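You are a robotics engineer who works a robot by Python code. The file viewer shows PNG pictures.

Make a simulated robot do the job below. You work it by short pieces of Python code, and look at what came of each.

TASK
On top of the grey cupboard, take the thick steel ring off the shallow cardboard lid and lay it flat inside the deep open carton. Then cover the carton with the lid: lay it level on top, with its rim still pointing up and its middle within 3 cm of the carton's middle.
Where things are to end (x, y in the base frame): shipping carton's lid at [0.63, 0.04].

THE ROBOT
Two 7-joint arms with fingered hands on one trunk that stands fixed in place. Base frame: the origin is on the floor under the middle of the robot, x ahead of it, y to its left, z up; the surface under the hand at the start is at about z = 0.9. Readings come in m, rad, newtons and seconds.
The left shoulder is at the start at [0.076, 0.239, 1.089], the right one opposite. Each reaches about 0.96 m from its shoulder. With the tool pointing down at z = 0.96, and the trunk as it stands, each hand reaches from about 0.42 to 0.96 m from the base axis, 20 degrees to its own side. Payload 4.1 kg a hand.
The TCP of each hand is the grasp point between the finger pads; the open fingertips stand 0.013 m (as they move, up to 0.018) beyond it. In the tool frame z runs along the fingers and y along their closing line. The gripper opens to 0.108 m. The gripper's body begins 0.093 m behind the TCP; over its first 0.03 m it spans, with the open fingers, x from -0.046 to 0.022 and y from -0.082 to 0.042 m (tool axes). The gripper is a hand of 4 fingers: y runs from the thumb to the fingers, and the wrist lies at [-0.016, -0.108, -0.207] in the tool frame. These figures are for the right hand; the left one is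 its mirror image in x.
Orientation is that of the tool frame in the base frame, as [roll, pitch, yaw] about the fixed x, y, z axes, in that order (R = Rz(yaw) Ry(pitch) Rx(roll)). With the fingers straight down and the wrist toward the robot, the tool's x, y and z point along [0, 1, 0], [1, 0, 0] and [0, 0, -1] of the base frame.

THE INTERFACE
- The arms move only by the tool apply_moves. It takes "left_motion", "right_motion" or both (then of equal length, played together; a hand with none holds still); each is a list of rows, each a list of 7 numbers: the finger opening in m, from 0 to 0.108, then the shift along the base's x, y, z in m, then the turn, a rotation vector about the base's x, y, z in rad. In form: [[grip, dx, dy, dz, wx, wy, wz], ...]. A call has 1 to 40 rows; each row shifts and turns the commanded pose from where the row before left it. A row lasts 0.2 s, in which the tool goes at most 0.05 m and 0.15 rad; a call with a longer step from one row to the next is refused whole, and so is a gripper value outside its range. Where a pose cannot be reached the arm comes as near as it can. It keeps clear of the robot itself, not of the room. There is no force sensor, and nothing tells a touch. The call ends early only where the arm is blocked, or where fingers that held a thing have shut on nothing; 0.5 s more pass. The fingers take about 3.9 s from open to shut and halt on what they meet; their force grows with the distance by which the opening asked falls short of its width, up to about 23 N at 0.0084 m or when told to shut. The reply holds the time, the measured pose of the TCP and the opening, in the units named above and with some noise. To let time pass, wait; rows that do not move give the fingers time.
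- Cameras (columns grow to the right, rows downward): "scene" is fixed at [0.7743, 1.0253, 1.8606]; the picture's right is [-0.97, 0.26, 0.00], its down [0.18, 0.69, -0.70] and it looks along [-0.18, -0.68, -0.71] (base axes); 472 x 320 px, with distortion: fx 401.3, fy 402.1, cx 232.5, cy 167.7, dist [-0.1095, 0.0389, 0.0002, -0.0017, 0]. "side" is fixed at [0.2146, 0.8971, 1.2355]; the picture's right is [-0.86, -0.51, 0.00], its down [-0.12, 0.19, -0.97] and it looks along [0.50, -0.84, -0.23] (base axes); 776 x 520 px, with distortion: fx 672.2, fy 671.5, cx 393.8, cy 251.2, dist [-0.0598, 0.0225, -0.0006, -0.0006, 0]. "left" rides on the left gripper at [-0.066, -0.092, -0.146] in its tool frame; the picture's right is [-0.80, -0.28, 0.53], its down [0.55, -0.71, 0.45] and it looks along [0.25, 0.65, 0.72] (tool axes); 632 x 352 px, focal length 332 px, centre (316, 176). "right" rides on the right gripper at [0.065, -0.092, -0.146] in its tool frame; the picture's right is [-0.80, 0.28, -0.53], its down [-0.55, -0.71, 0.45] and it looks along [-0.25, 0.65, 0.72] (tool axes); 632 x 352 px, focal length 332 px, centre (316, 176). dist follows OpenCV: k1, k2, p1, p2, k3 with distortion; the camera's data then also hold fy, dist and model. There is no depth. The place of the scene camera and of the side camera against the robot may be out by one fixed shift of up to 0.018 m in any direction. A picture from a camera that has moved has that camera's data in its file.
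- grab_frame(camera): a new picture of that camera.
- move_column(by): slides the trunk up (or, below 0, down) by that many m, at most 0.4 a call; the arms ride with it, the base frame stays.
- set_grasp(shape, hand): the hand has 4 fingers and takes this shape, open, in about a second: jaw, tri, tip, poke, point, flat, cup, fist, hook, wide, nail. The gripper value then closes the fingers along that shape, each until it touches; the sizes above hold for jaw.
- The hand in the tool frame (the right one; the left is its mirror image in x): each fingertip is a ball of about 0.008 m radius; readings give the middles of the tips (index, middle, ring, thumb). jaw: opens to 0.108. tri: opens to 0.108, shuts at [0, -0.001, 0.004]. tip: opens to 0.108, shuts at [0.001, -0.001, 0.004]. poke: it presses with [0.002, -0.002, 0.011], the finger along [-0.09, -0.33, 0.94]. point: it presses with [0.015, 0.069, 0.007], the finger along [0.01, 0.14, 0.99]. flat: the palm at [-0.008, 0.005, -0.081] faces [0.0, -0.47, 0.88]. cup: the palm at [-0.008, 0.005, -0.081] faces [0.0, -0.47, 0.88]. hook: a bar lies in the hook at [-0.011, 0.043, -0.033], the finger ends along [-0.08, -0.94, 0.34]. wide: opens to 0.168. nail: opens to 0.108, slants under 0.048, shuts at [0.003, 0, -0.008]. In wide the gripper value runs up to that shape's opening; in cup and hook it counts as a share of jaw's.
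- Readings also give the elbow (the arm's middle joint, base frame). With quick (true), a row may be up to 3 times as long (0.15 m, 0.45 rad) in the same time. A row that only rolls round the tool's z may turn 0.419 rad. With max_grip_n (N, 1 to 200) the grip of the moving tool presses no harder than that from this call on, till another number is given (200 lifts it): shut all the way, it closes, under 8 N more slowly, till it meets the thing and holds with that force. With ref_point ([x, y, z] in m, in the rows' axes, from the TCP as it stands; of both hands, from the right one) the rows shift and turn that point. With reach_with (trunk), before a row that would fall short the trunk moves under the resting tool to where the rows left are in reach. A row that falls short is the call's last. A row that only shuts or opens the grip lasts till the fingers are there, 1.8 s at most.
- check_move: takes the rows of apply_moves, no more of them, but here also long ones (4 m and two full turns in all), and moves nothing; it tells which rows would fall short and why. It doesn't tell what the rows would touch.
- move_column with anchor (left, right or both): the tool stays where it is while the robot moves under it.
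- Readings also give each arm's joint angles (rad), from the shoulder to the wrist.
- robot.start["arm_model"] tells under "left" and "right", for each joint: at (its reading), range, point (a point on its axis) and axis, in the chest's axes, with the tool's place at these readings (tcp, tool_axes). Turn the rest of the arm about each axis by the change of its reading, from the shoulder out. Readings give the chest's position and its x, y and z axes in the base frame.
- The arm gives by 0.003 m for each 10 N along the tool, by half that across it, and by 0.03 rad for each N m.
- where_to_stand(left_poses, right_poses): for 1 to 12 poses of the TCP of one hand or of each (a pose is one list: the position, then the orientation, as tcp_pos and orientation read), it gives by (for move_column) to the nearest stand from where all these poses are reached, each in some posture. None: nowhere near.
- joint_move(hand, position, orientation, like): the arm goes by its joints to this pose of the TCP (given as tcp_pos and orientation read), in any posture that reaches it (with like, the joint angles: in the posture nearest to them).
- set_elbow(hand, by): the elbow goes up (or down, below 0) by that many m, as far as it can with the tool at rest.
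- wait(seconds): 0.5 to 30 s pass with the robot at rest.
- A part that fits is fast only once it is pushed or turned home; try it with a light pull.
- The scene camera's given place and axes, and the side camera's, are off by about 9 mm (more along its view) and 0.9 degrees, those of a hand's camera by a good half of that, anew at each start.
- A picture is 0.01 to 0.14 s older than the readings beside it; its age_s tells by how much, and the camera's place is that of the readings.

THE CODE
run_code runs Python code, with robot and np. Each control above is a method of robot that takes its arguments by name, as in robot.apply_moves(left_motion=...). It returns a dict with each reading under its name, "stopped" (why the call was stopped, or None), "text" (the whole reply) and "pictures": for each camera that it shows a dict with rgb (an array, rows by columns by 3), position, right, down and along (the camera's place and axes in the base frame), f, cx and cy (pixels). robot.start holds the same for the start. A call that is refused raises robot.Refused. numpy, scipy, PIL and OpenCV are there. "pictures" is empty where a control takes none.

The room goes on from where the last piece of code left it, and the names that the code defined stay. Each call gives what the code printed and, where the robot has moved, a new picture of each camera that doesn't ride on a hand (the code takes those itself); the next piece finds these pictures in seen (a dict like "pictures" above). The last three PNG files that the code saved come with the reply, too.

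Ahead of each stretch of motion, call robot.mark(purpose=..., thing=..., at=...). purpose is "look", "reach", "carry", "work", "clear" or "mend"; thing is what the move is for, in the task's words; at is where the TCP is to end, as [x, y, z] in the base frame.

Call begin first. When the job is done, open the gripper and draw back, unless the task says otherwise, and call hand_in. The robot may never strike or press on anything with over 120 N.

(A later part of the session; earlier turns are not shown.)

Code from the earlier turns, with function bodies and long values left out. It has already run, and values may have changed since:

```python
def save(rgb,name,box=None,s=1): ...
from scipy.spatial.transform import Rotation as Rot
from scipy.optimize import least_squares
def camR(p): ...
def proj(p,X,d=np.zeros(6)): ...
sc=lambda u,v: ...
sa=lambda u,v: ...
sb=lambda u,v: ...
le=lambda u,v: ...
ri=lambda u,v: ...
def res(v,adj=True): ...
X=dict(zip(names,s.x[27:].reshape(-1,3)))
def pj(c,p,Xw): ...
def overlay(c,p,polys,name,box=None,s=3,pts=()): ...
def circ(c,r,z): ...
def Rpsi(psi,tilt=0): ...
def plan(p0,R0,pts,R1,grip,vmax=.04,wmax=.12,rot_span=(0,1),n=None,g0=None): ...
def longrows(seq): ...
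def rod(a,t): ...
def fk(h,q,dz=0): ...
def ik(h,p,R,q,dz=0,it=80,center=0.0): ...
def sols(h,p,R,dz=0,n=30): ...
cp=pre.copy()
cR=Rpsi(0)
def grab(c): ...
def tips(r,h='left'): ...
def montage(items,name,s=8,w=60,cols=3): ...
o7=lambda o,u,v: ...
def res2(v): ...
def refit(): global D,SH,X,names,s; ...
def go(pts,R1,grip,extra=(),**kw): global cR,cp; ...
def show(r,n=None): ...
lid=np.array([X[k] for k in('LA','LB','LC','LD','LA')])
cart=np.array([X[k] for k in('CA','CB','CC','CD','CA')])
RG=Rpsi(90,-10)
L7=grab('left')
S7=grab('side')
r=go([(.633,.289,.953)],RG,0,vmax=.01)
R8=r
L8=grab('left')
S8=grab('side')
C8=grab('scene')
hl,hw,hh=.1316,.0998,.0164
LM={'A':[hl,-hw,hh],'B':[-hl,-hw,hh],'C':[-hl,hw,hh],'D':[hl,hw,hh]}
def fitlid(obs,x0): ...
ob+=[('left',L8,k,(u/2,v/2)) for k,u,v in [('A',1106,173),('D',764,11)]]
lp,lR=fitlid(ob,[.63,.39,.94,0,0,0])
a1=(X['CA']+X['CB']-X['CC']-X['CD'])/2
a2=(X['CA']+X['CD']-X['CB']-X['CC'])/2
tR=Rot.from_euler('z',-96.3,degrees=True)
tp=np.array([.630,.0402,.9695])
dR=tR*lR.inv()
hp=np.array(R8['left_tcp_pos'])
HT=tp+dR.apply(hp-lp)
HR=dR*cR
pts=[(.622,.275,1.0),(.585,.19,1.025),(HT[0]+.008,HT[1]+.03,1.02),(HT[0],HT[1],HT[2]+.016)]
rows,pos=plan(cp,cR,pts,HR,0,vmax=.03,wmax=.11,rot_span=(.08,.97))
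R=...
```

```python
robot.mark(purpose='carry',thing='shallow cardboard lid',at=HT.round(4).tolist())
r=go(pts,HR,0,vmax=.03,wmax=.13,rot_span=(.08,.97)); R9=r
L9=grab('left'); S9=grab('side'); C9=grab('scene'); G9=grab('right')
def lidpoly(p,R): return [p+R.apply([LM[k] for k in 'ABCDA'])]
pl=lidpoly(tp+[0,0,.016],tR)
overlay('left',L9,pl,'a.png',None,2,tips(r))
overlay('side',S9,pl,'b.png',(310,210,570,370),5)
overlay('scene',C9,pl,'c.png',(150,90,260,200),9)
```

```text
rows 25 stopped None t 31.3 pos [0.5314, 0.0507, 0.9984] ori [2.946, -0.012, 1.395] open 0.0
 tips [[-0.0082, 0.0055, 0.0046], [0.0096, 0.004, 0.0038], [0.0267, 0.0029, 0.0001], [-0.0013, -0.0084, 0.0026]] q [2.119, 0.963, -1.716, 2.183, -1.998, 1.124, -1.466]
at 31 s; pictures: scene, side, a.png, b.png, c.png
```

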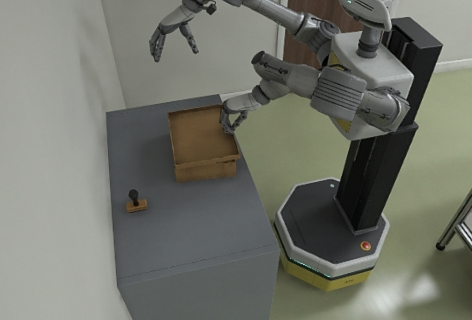

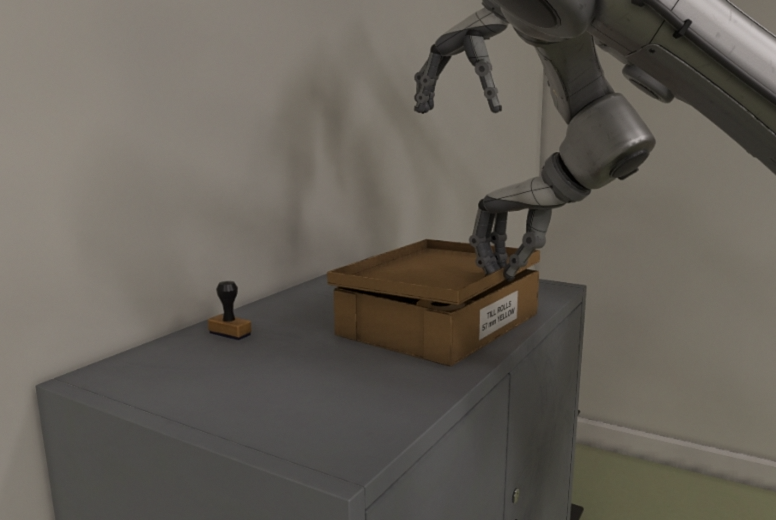

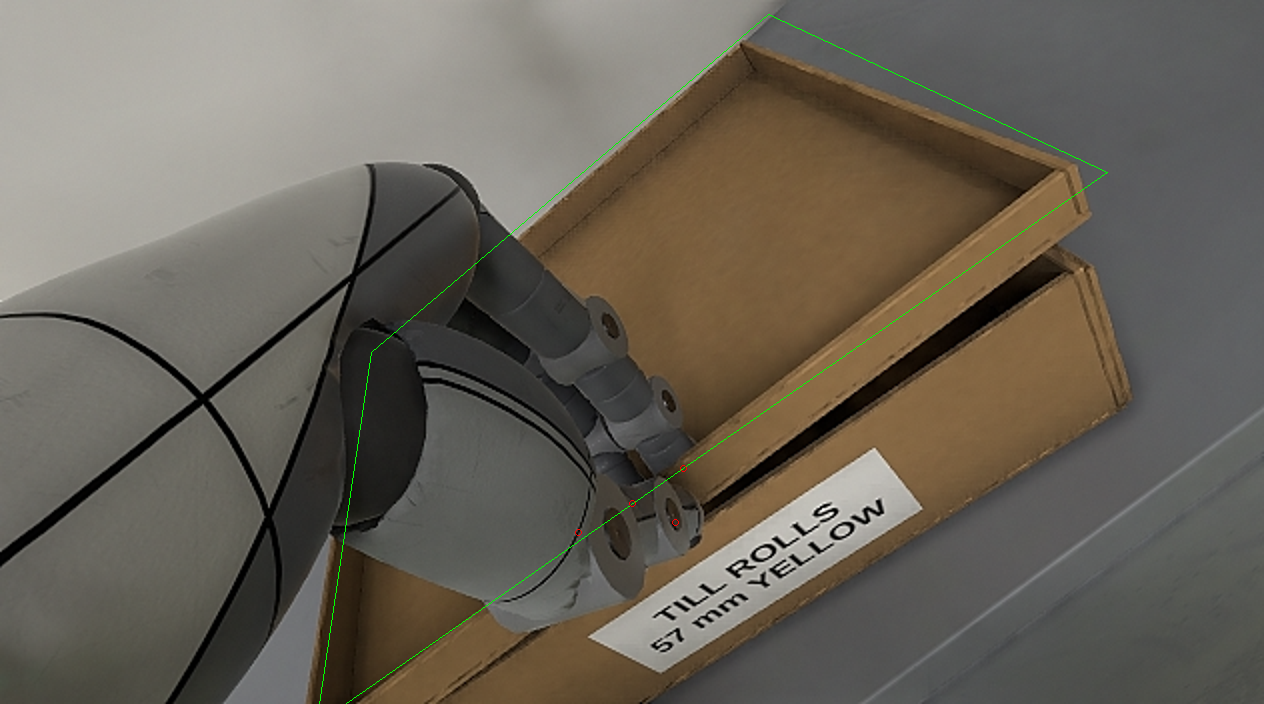

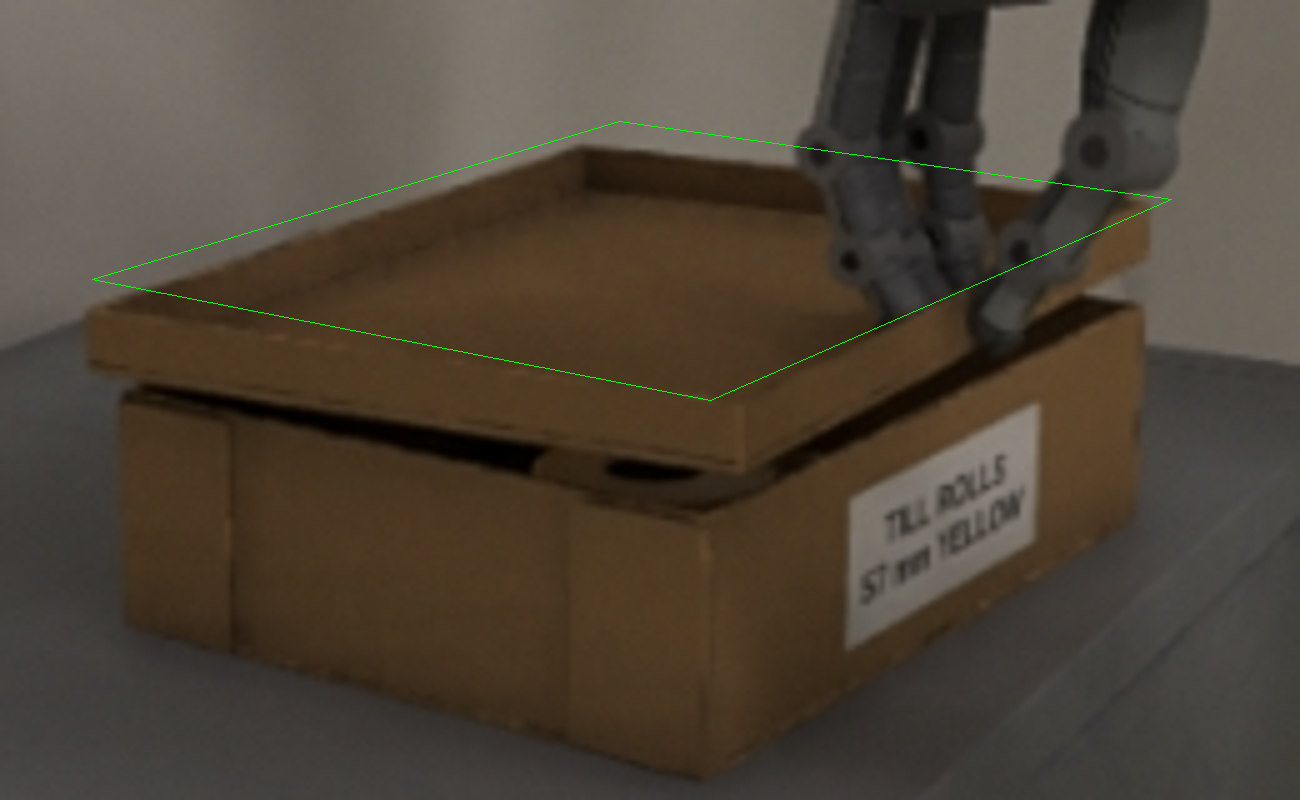

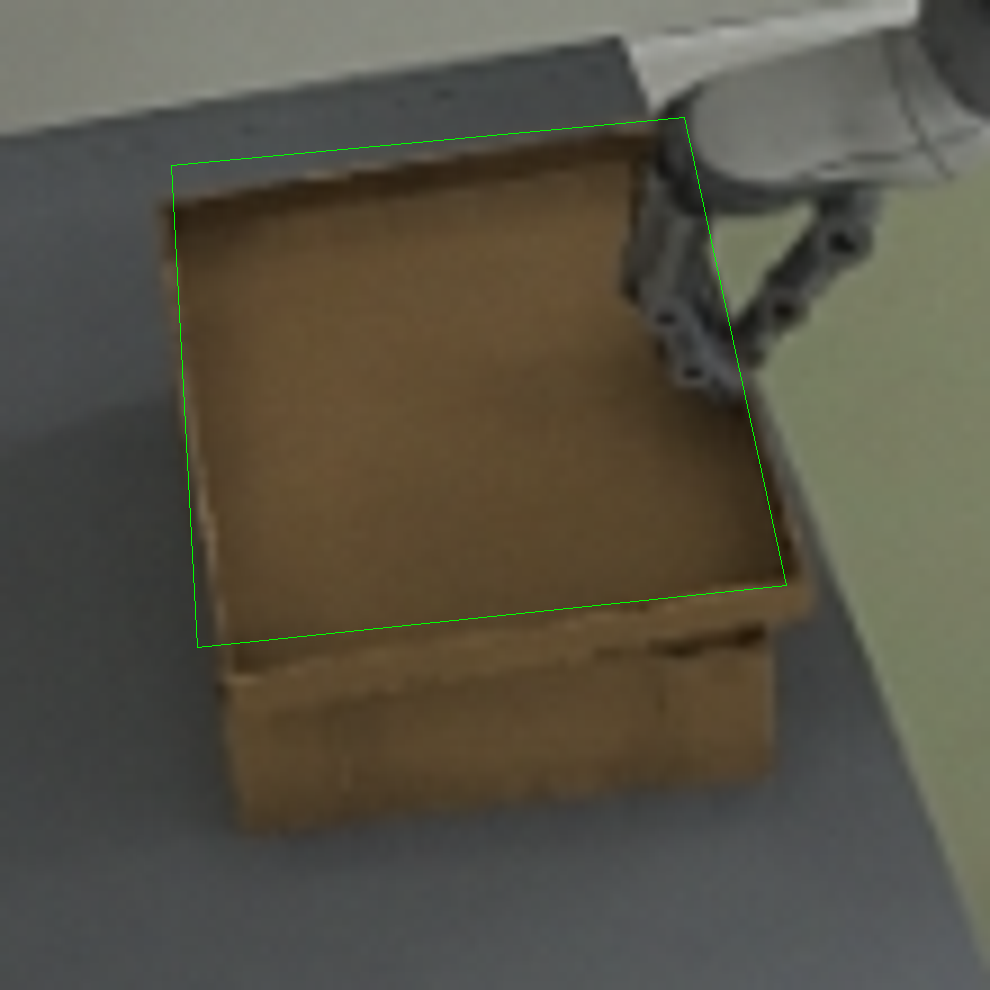

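```python
ob=[('side',S9,k,(310+u/5,210+v/5)) for k,u,v in [('A',1150,204),('B',745,402),('C',86,313),('D',582,146),('Bb',745,472),('Cb',88,372)]]
ob+=[('scene',C9,k,(150+u/9,90+v/9)) for k,u,v in [('B',811,581),('C',222,682),('D',158,205)]]
ob+=[('left',L9,k,(u/2,v/2)) for k,u,v in [('A',1076,165),('D',743,41)]]
lp,lR=fitlid(ob,[.63,.04,.98,0,0,-1.68])
dR=tR*lR.inv(); hp=np.array(R9['left_tcp_pos'])
HT=tp+dR.apply(hp-lp); HR=dR*cR; print(HT,hp,cp,np.degrees(dR.as_rotvec()))
pl=lidpoly(lp,lR)+[cart]
overlay('left',L9,pl,'a.png',None,2); overlay('right',G9,pl,'b.png',None,2)
```

```text
lid [0.6291 0.0473 0.9823] [ -1.62   0.48 -92.68] res [-0.5 -0.6 -0.4  0.5  0.3 -0.1 -0.4  0.1 -0.4 -0.3  0.4 -0.2  0.3  0.1
  0.9  0.  -0.2 -0.1  0.6  0.4  0.5  0.5]
[0.5322873  0.04995339 0.9828542 ] [0.5314 0.0507 0.9984] [0.53217471 0.05027902 0.99842729] [-0.60070813 -1.57504899 -3.63087941]
at 31 s; pictures: a.png, b.png
```

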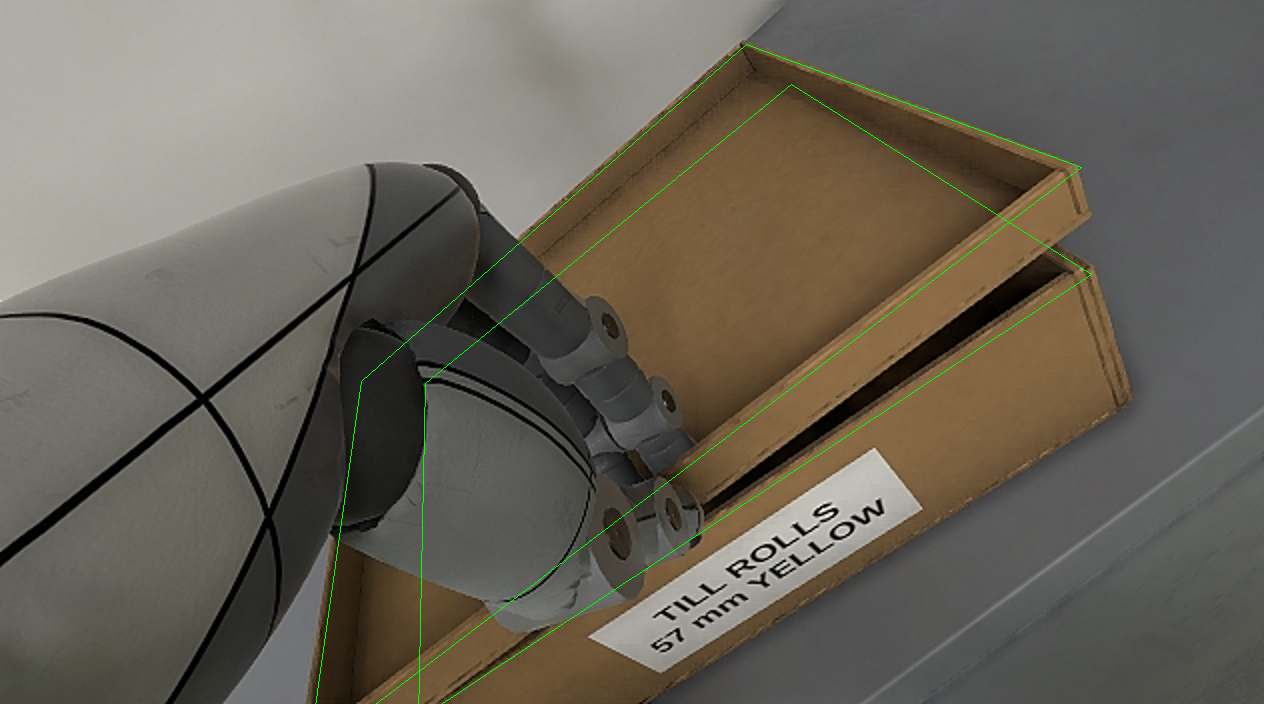

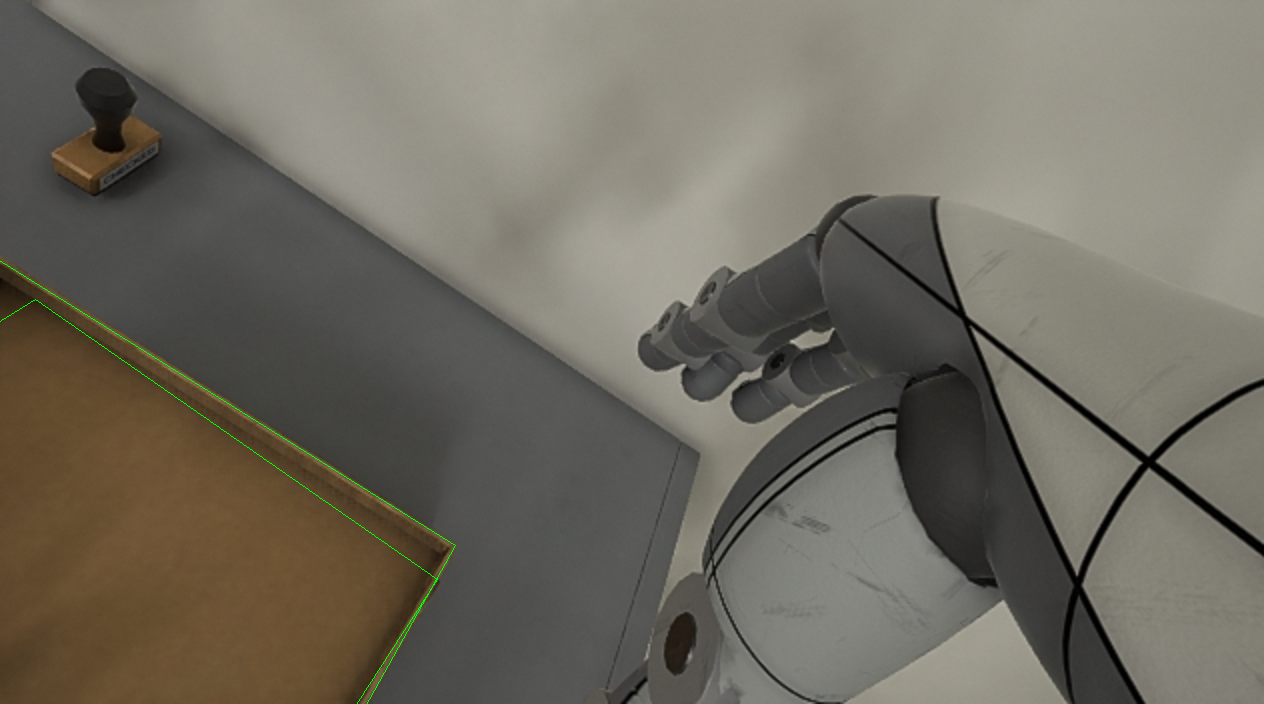

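```python
tgt=[.5325,.050,.9815]
robot.mark(purpose='carry',thing='shallow cardboard lid',at=tgt)
r=go([tgt],HR,0,n=5,rot_span=(0,.65)); R10=r
L10=grab('left'); S10=grab('side'); C10=grab('scene')
pl=lidpoly(tp,tR)
overlay('left',L10,pl,'a.png',None,2,tips(r))
overlay('side',S10,pl,'b.png',(310,210,570,370),5)
overlay('scene',C10,pl,'c.png',(150,90,260,200),9)
```

```text
rows 5 stopped None t 32.8 pos [0.5326, 0.0496, 0.9841] ori [2.919, -0.002, 1.335] open 0.0
 tips [[-0.0082, 0.0055, 0.0046], [0.0094, 0.0041, 0.0028], [0.0267, 0.0029, 0.0001], [-0.0013, -0.0084, 0.0026]] q [2.079, 0.976, -1.717, 2.218, -2.089, 1.087, -1.452]
at 33 s; pictures: scene, side, a.png, b.png, c.png
```

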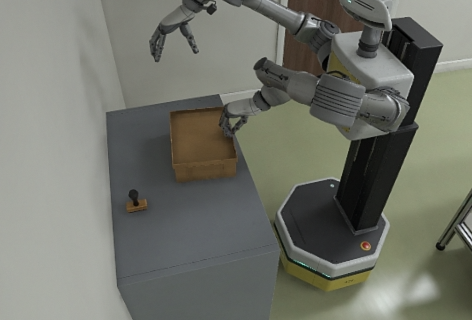

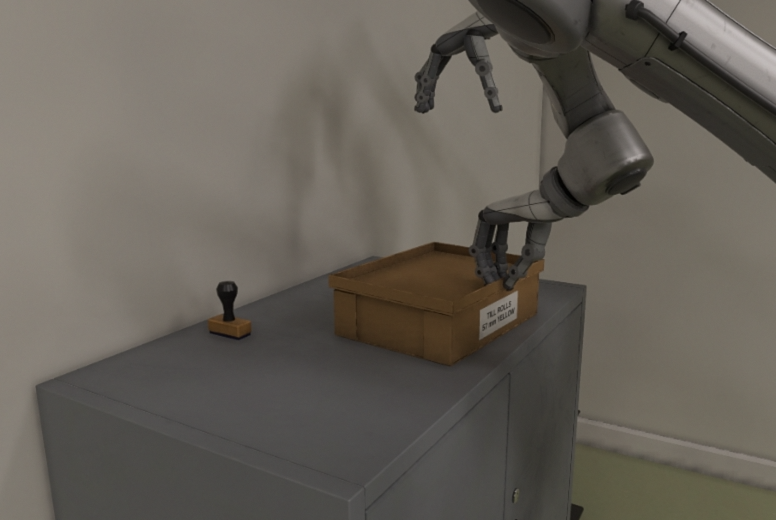

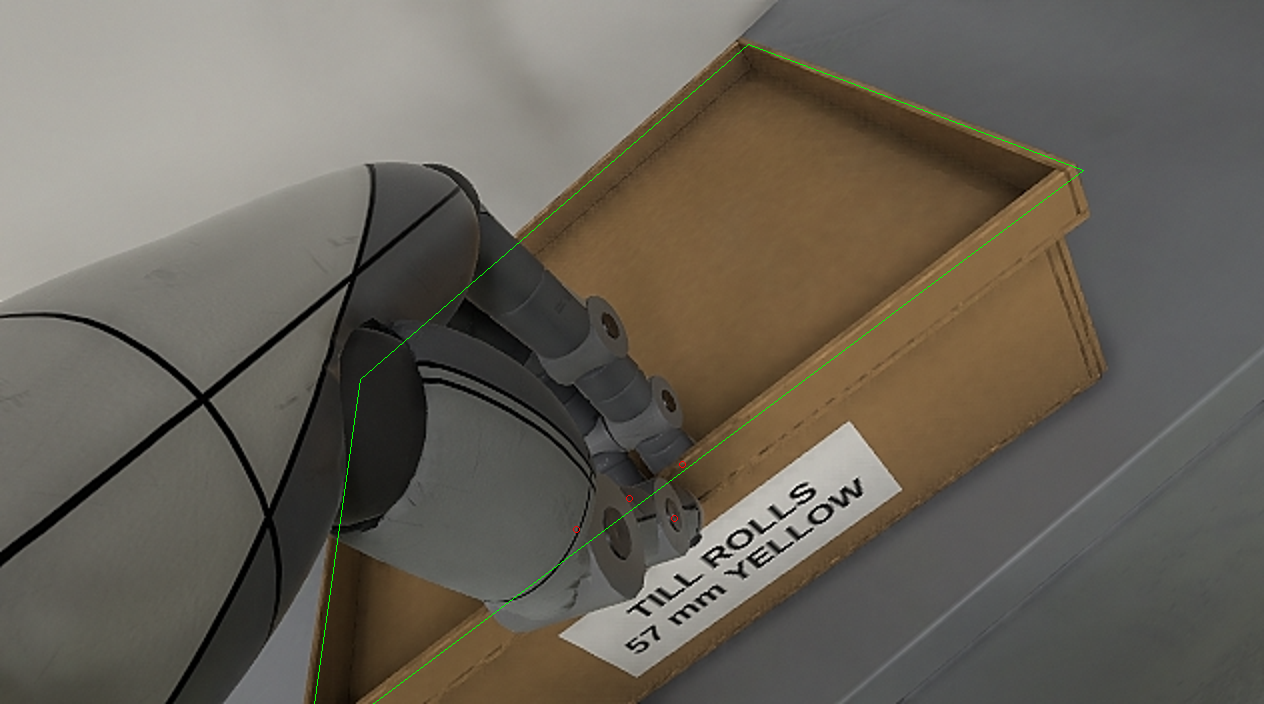

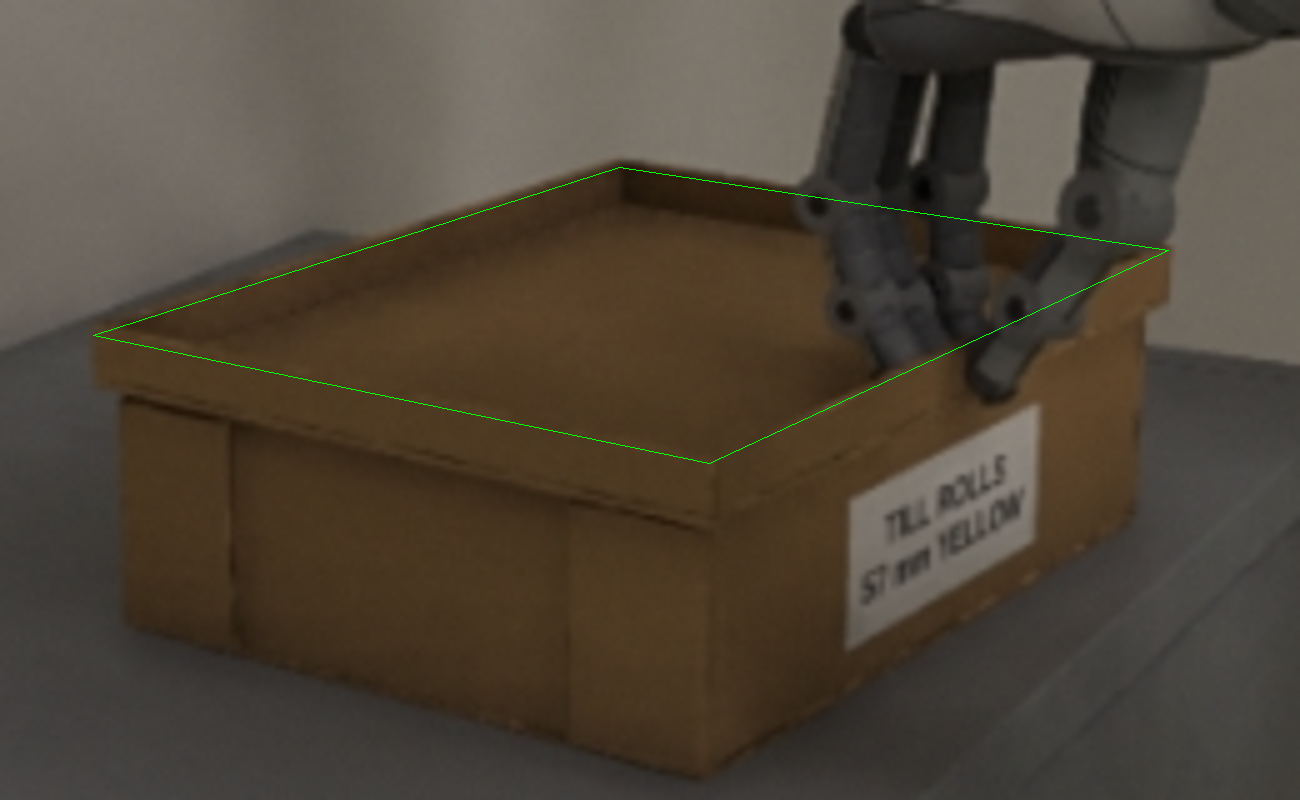

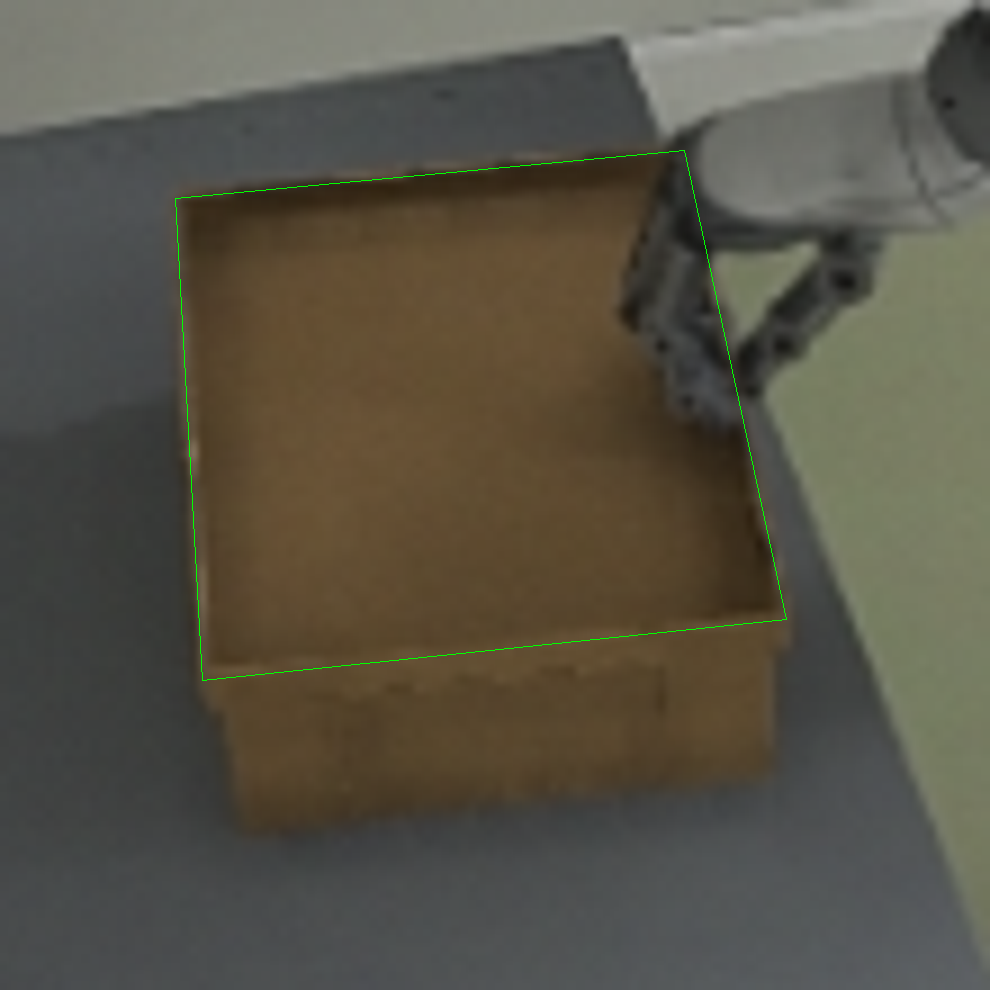

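```python
end=[.49,.16,1.11]
pts=[(.5315,.052,1.02),(.515,.09,1.075),end]
rows,pos=plan(cp,cR,pts,Rpsi(-5,-8),.08,vmax=.025,g0=.018,rot_span=(.1,1))
rows=[[.018,0,0,0,0,0,0]]+rows
ck=robot.check_move(left_motion=rows)['text']; print(ck); assert 'every row is in reach' in ck
robot.mark(purpose='clear',thing='shallow cardboard lid',at=end)
r=robot.apply_moves(left_motion=rows); show(r)
L11=grab('left'); S11=grab('side'); C11=grab('scene')
overlay('left',L11,pl,'a.png',None,2)
overlay('side',S11,pl,'b.png',(310,210,570,370),5)
overlay('scene',C11,pl,'c.png',(150,90,260,200),9)
```

```text
every row is in reach
left fingertips at the last pose, as now bent (base frame): [[0.495, 0.152, 1.107], [0.495, 0.169, 1.108], [0.495, 0.187, 1.111], [0.482, 0.16, 1.107]]
rows None stopped None t 36.3 pos [0.4888, 0.1608, 1.1089] ori [3.003, 0.004, 1.481] open 0.0671
 tips [[-0.0093, 0.0424, 0.0042], [0.0101, 0.042, 0.0038], [0.0285, 0.0429, -0.0006], [0.0039, -0.0421, 0.0033]] q [2.29, 1.389, -1.695, 2.201, -1.613, 1.18, -1.89]
at 36 s; pictures: scene, side, a.png, b.png, c.png
```

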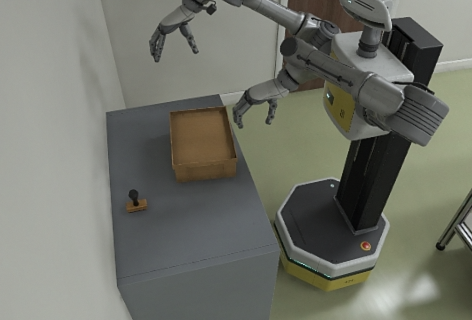

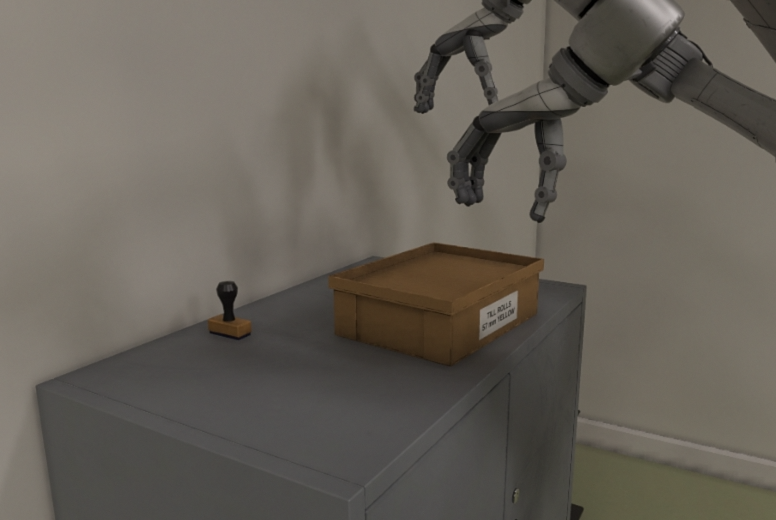

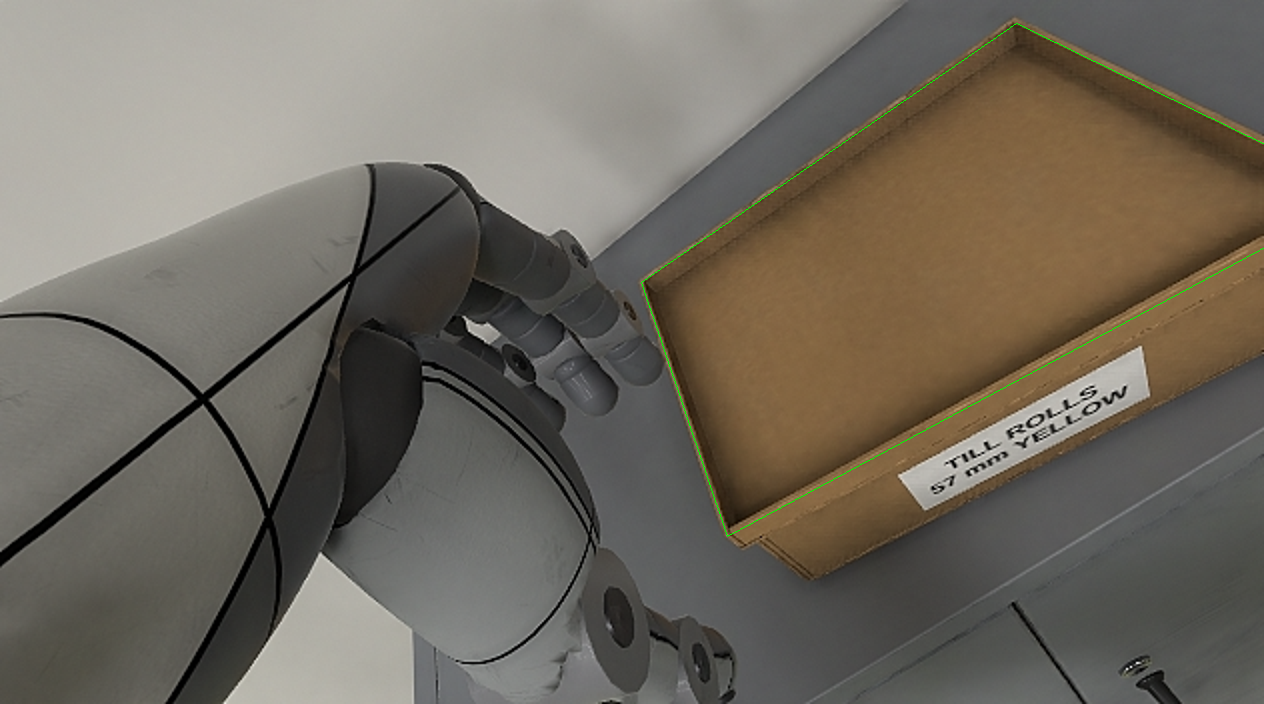

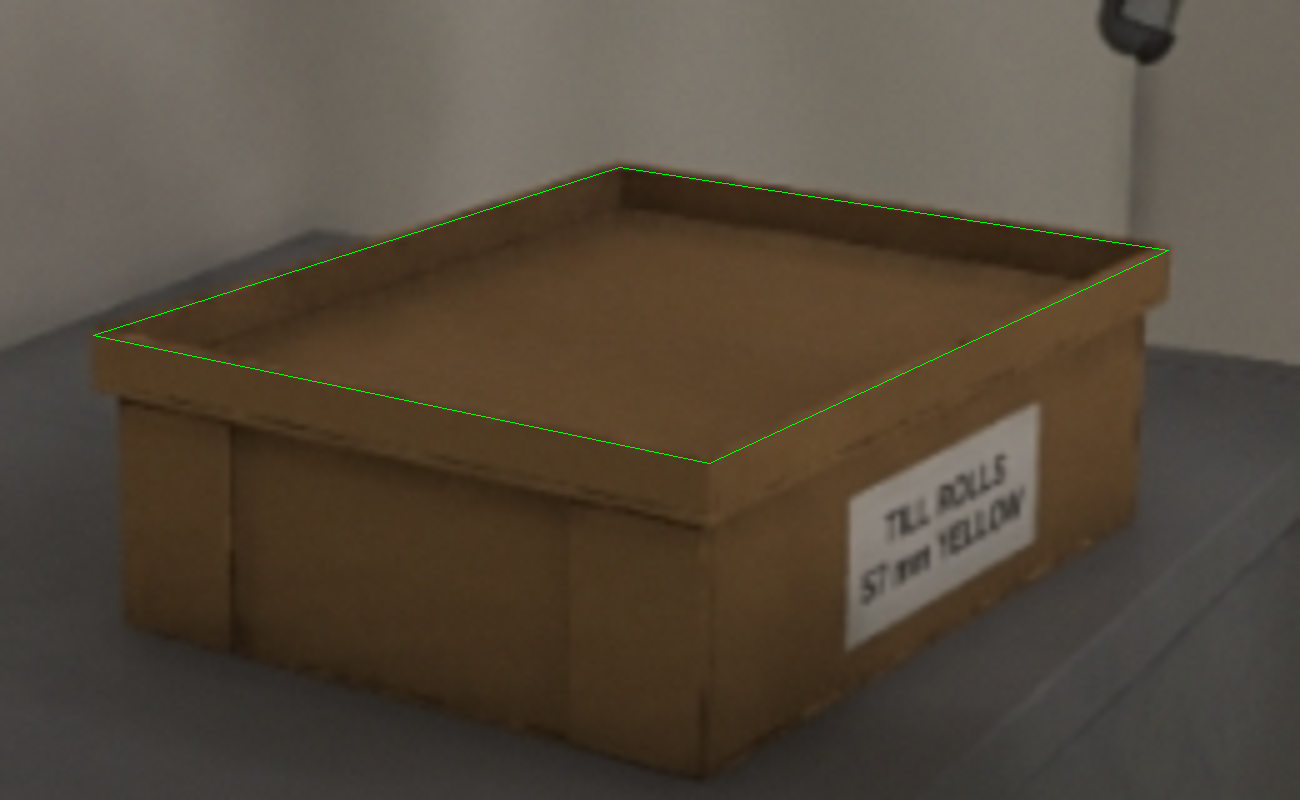

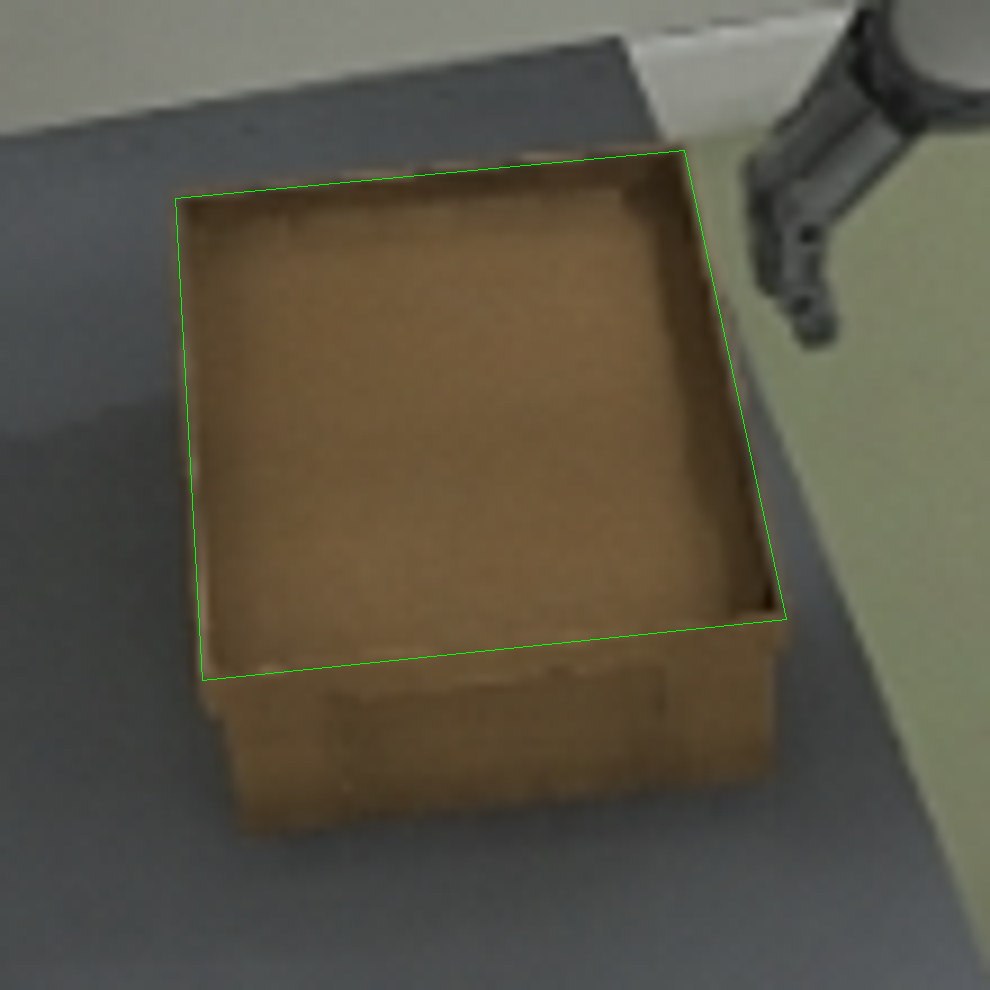

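Request:
hand_in()

```text
Handed in.
```

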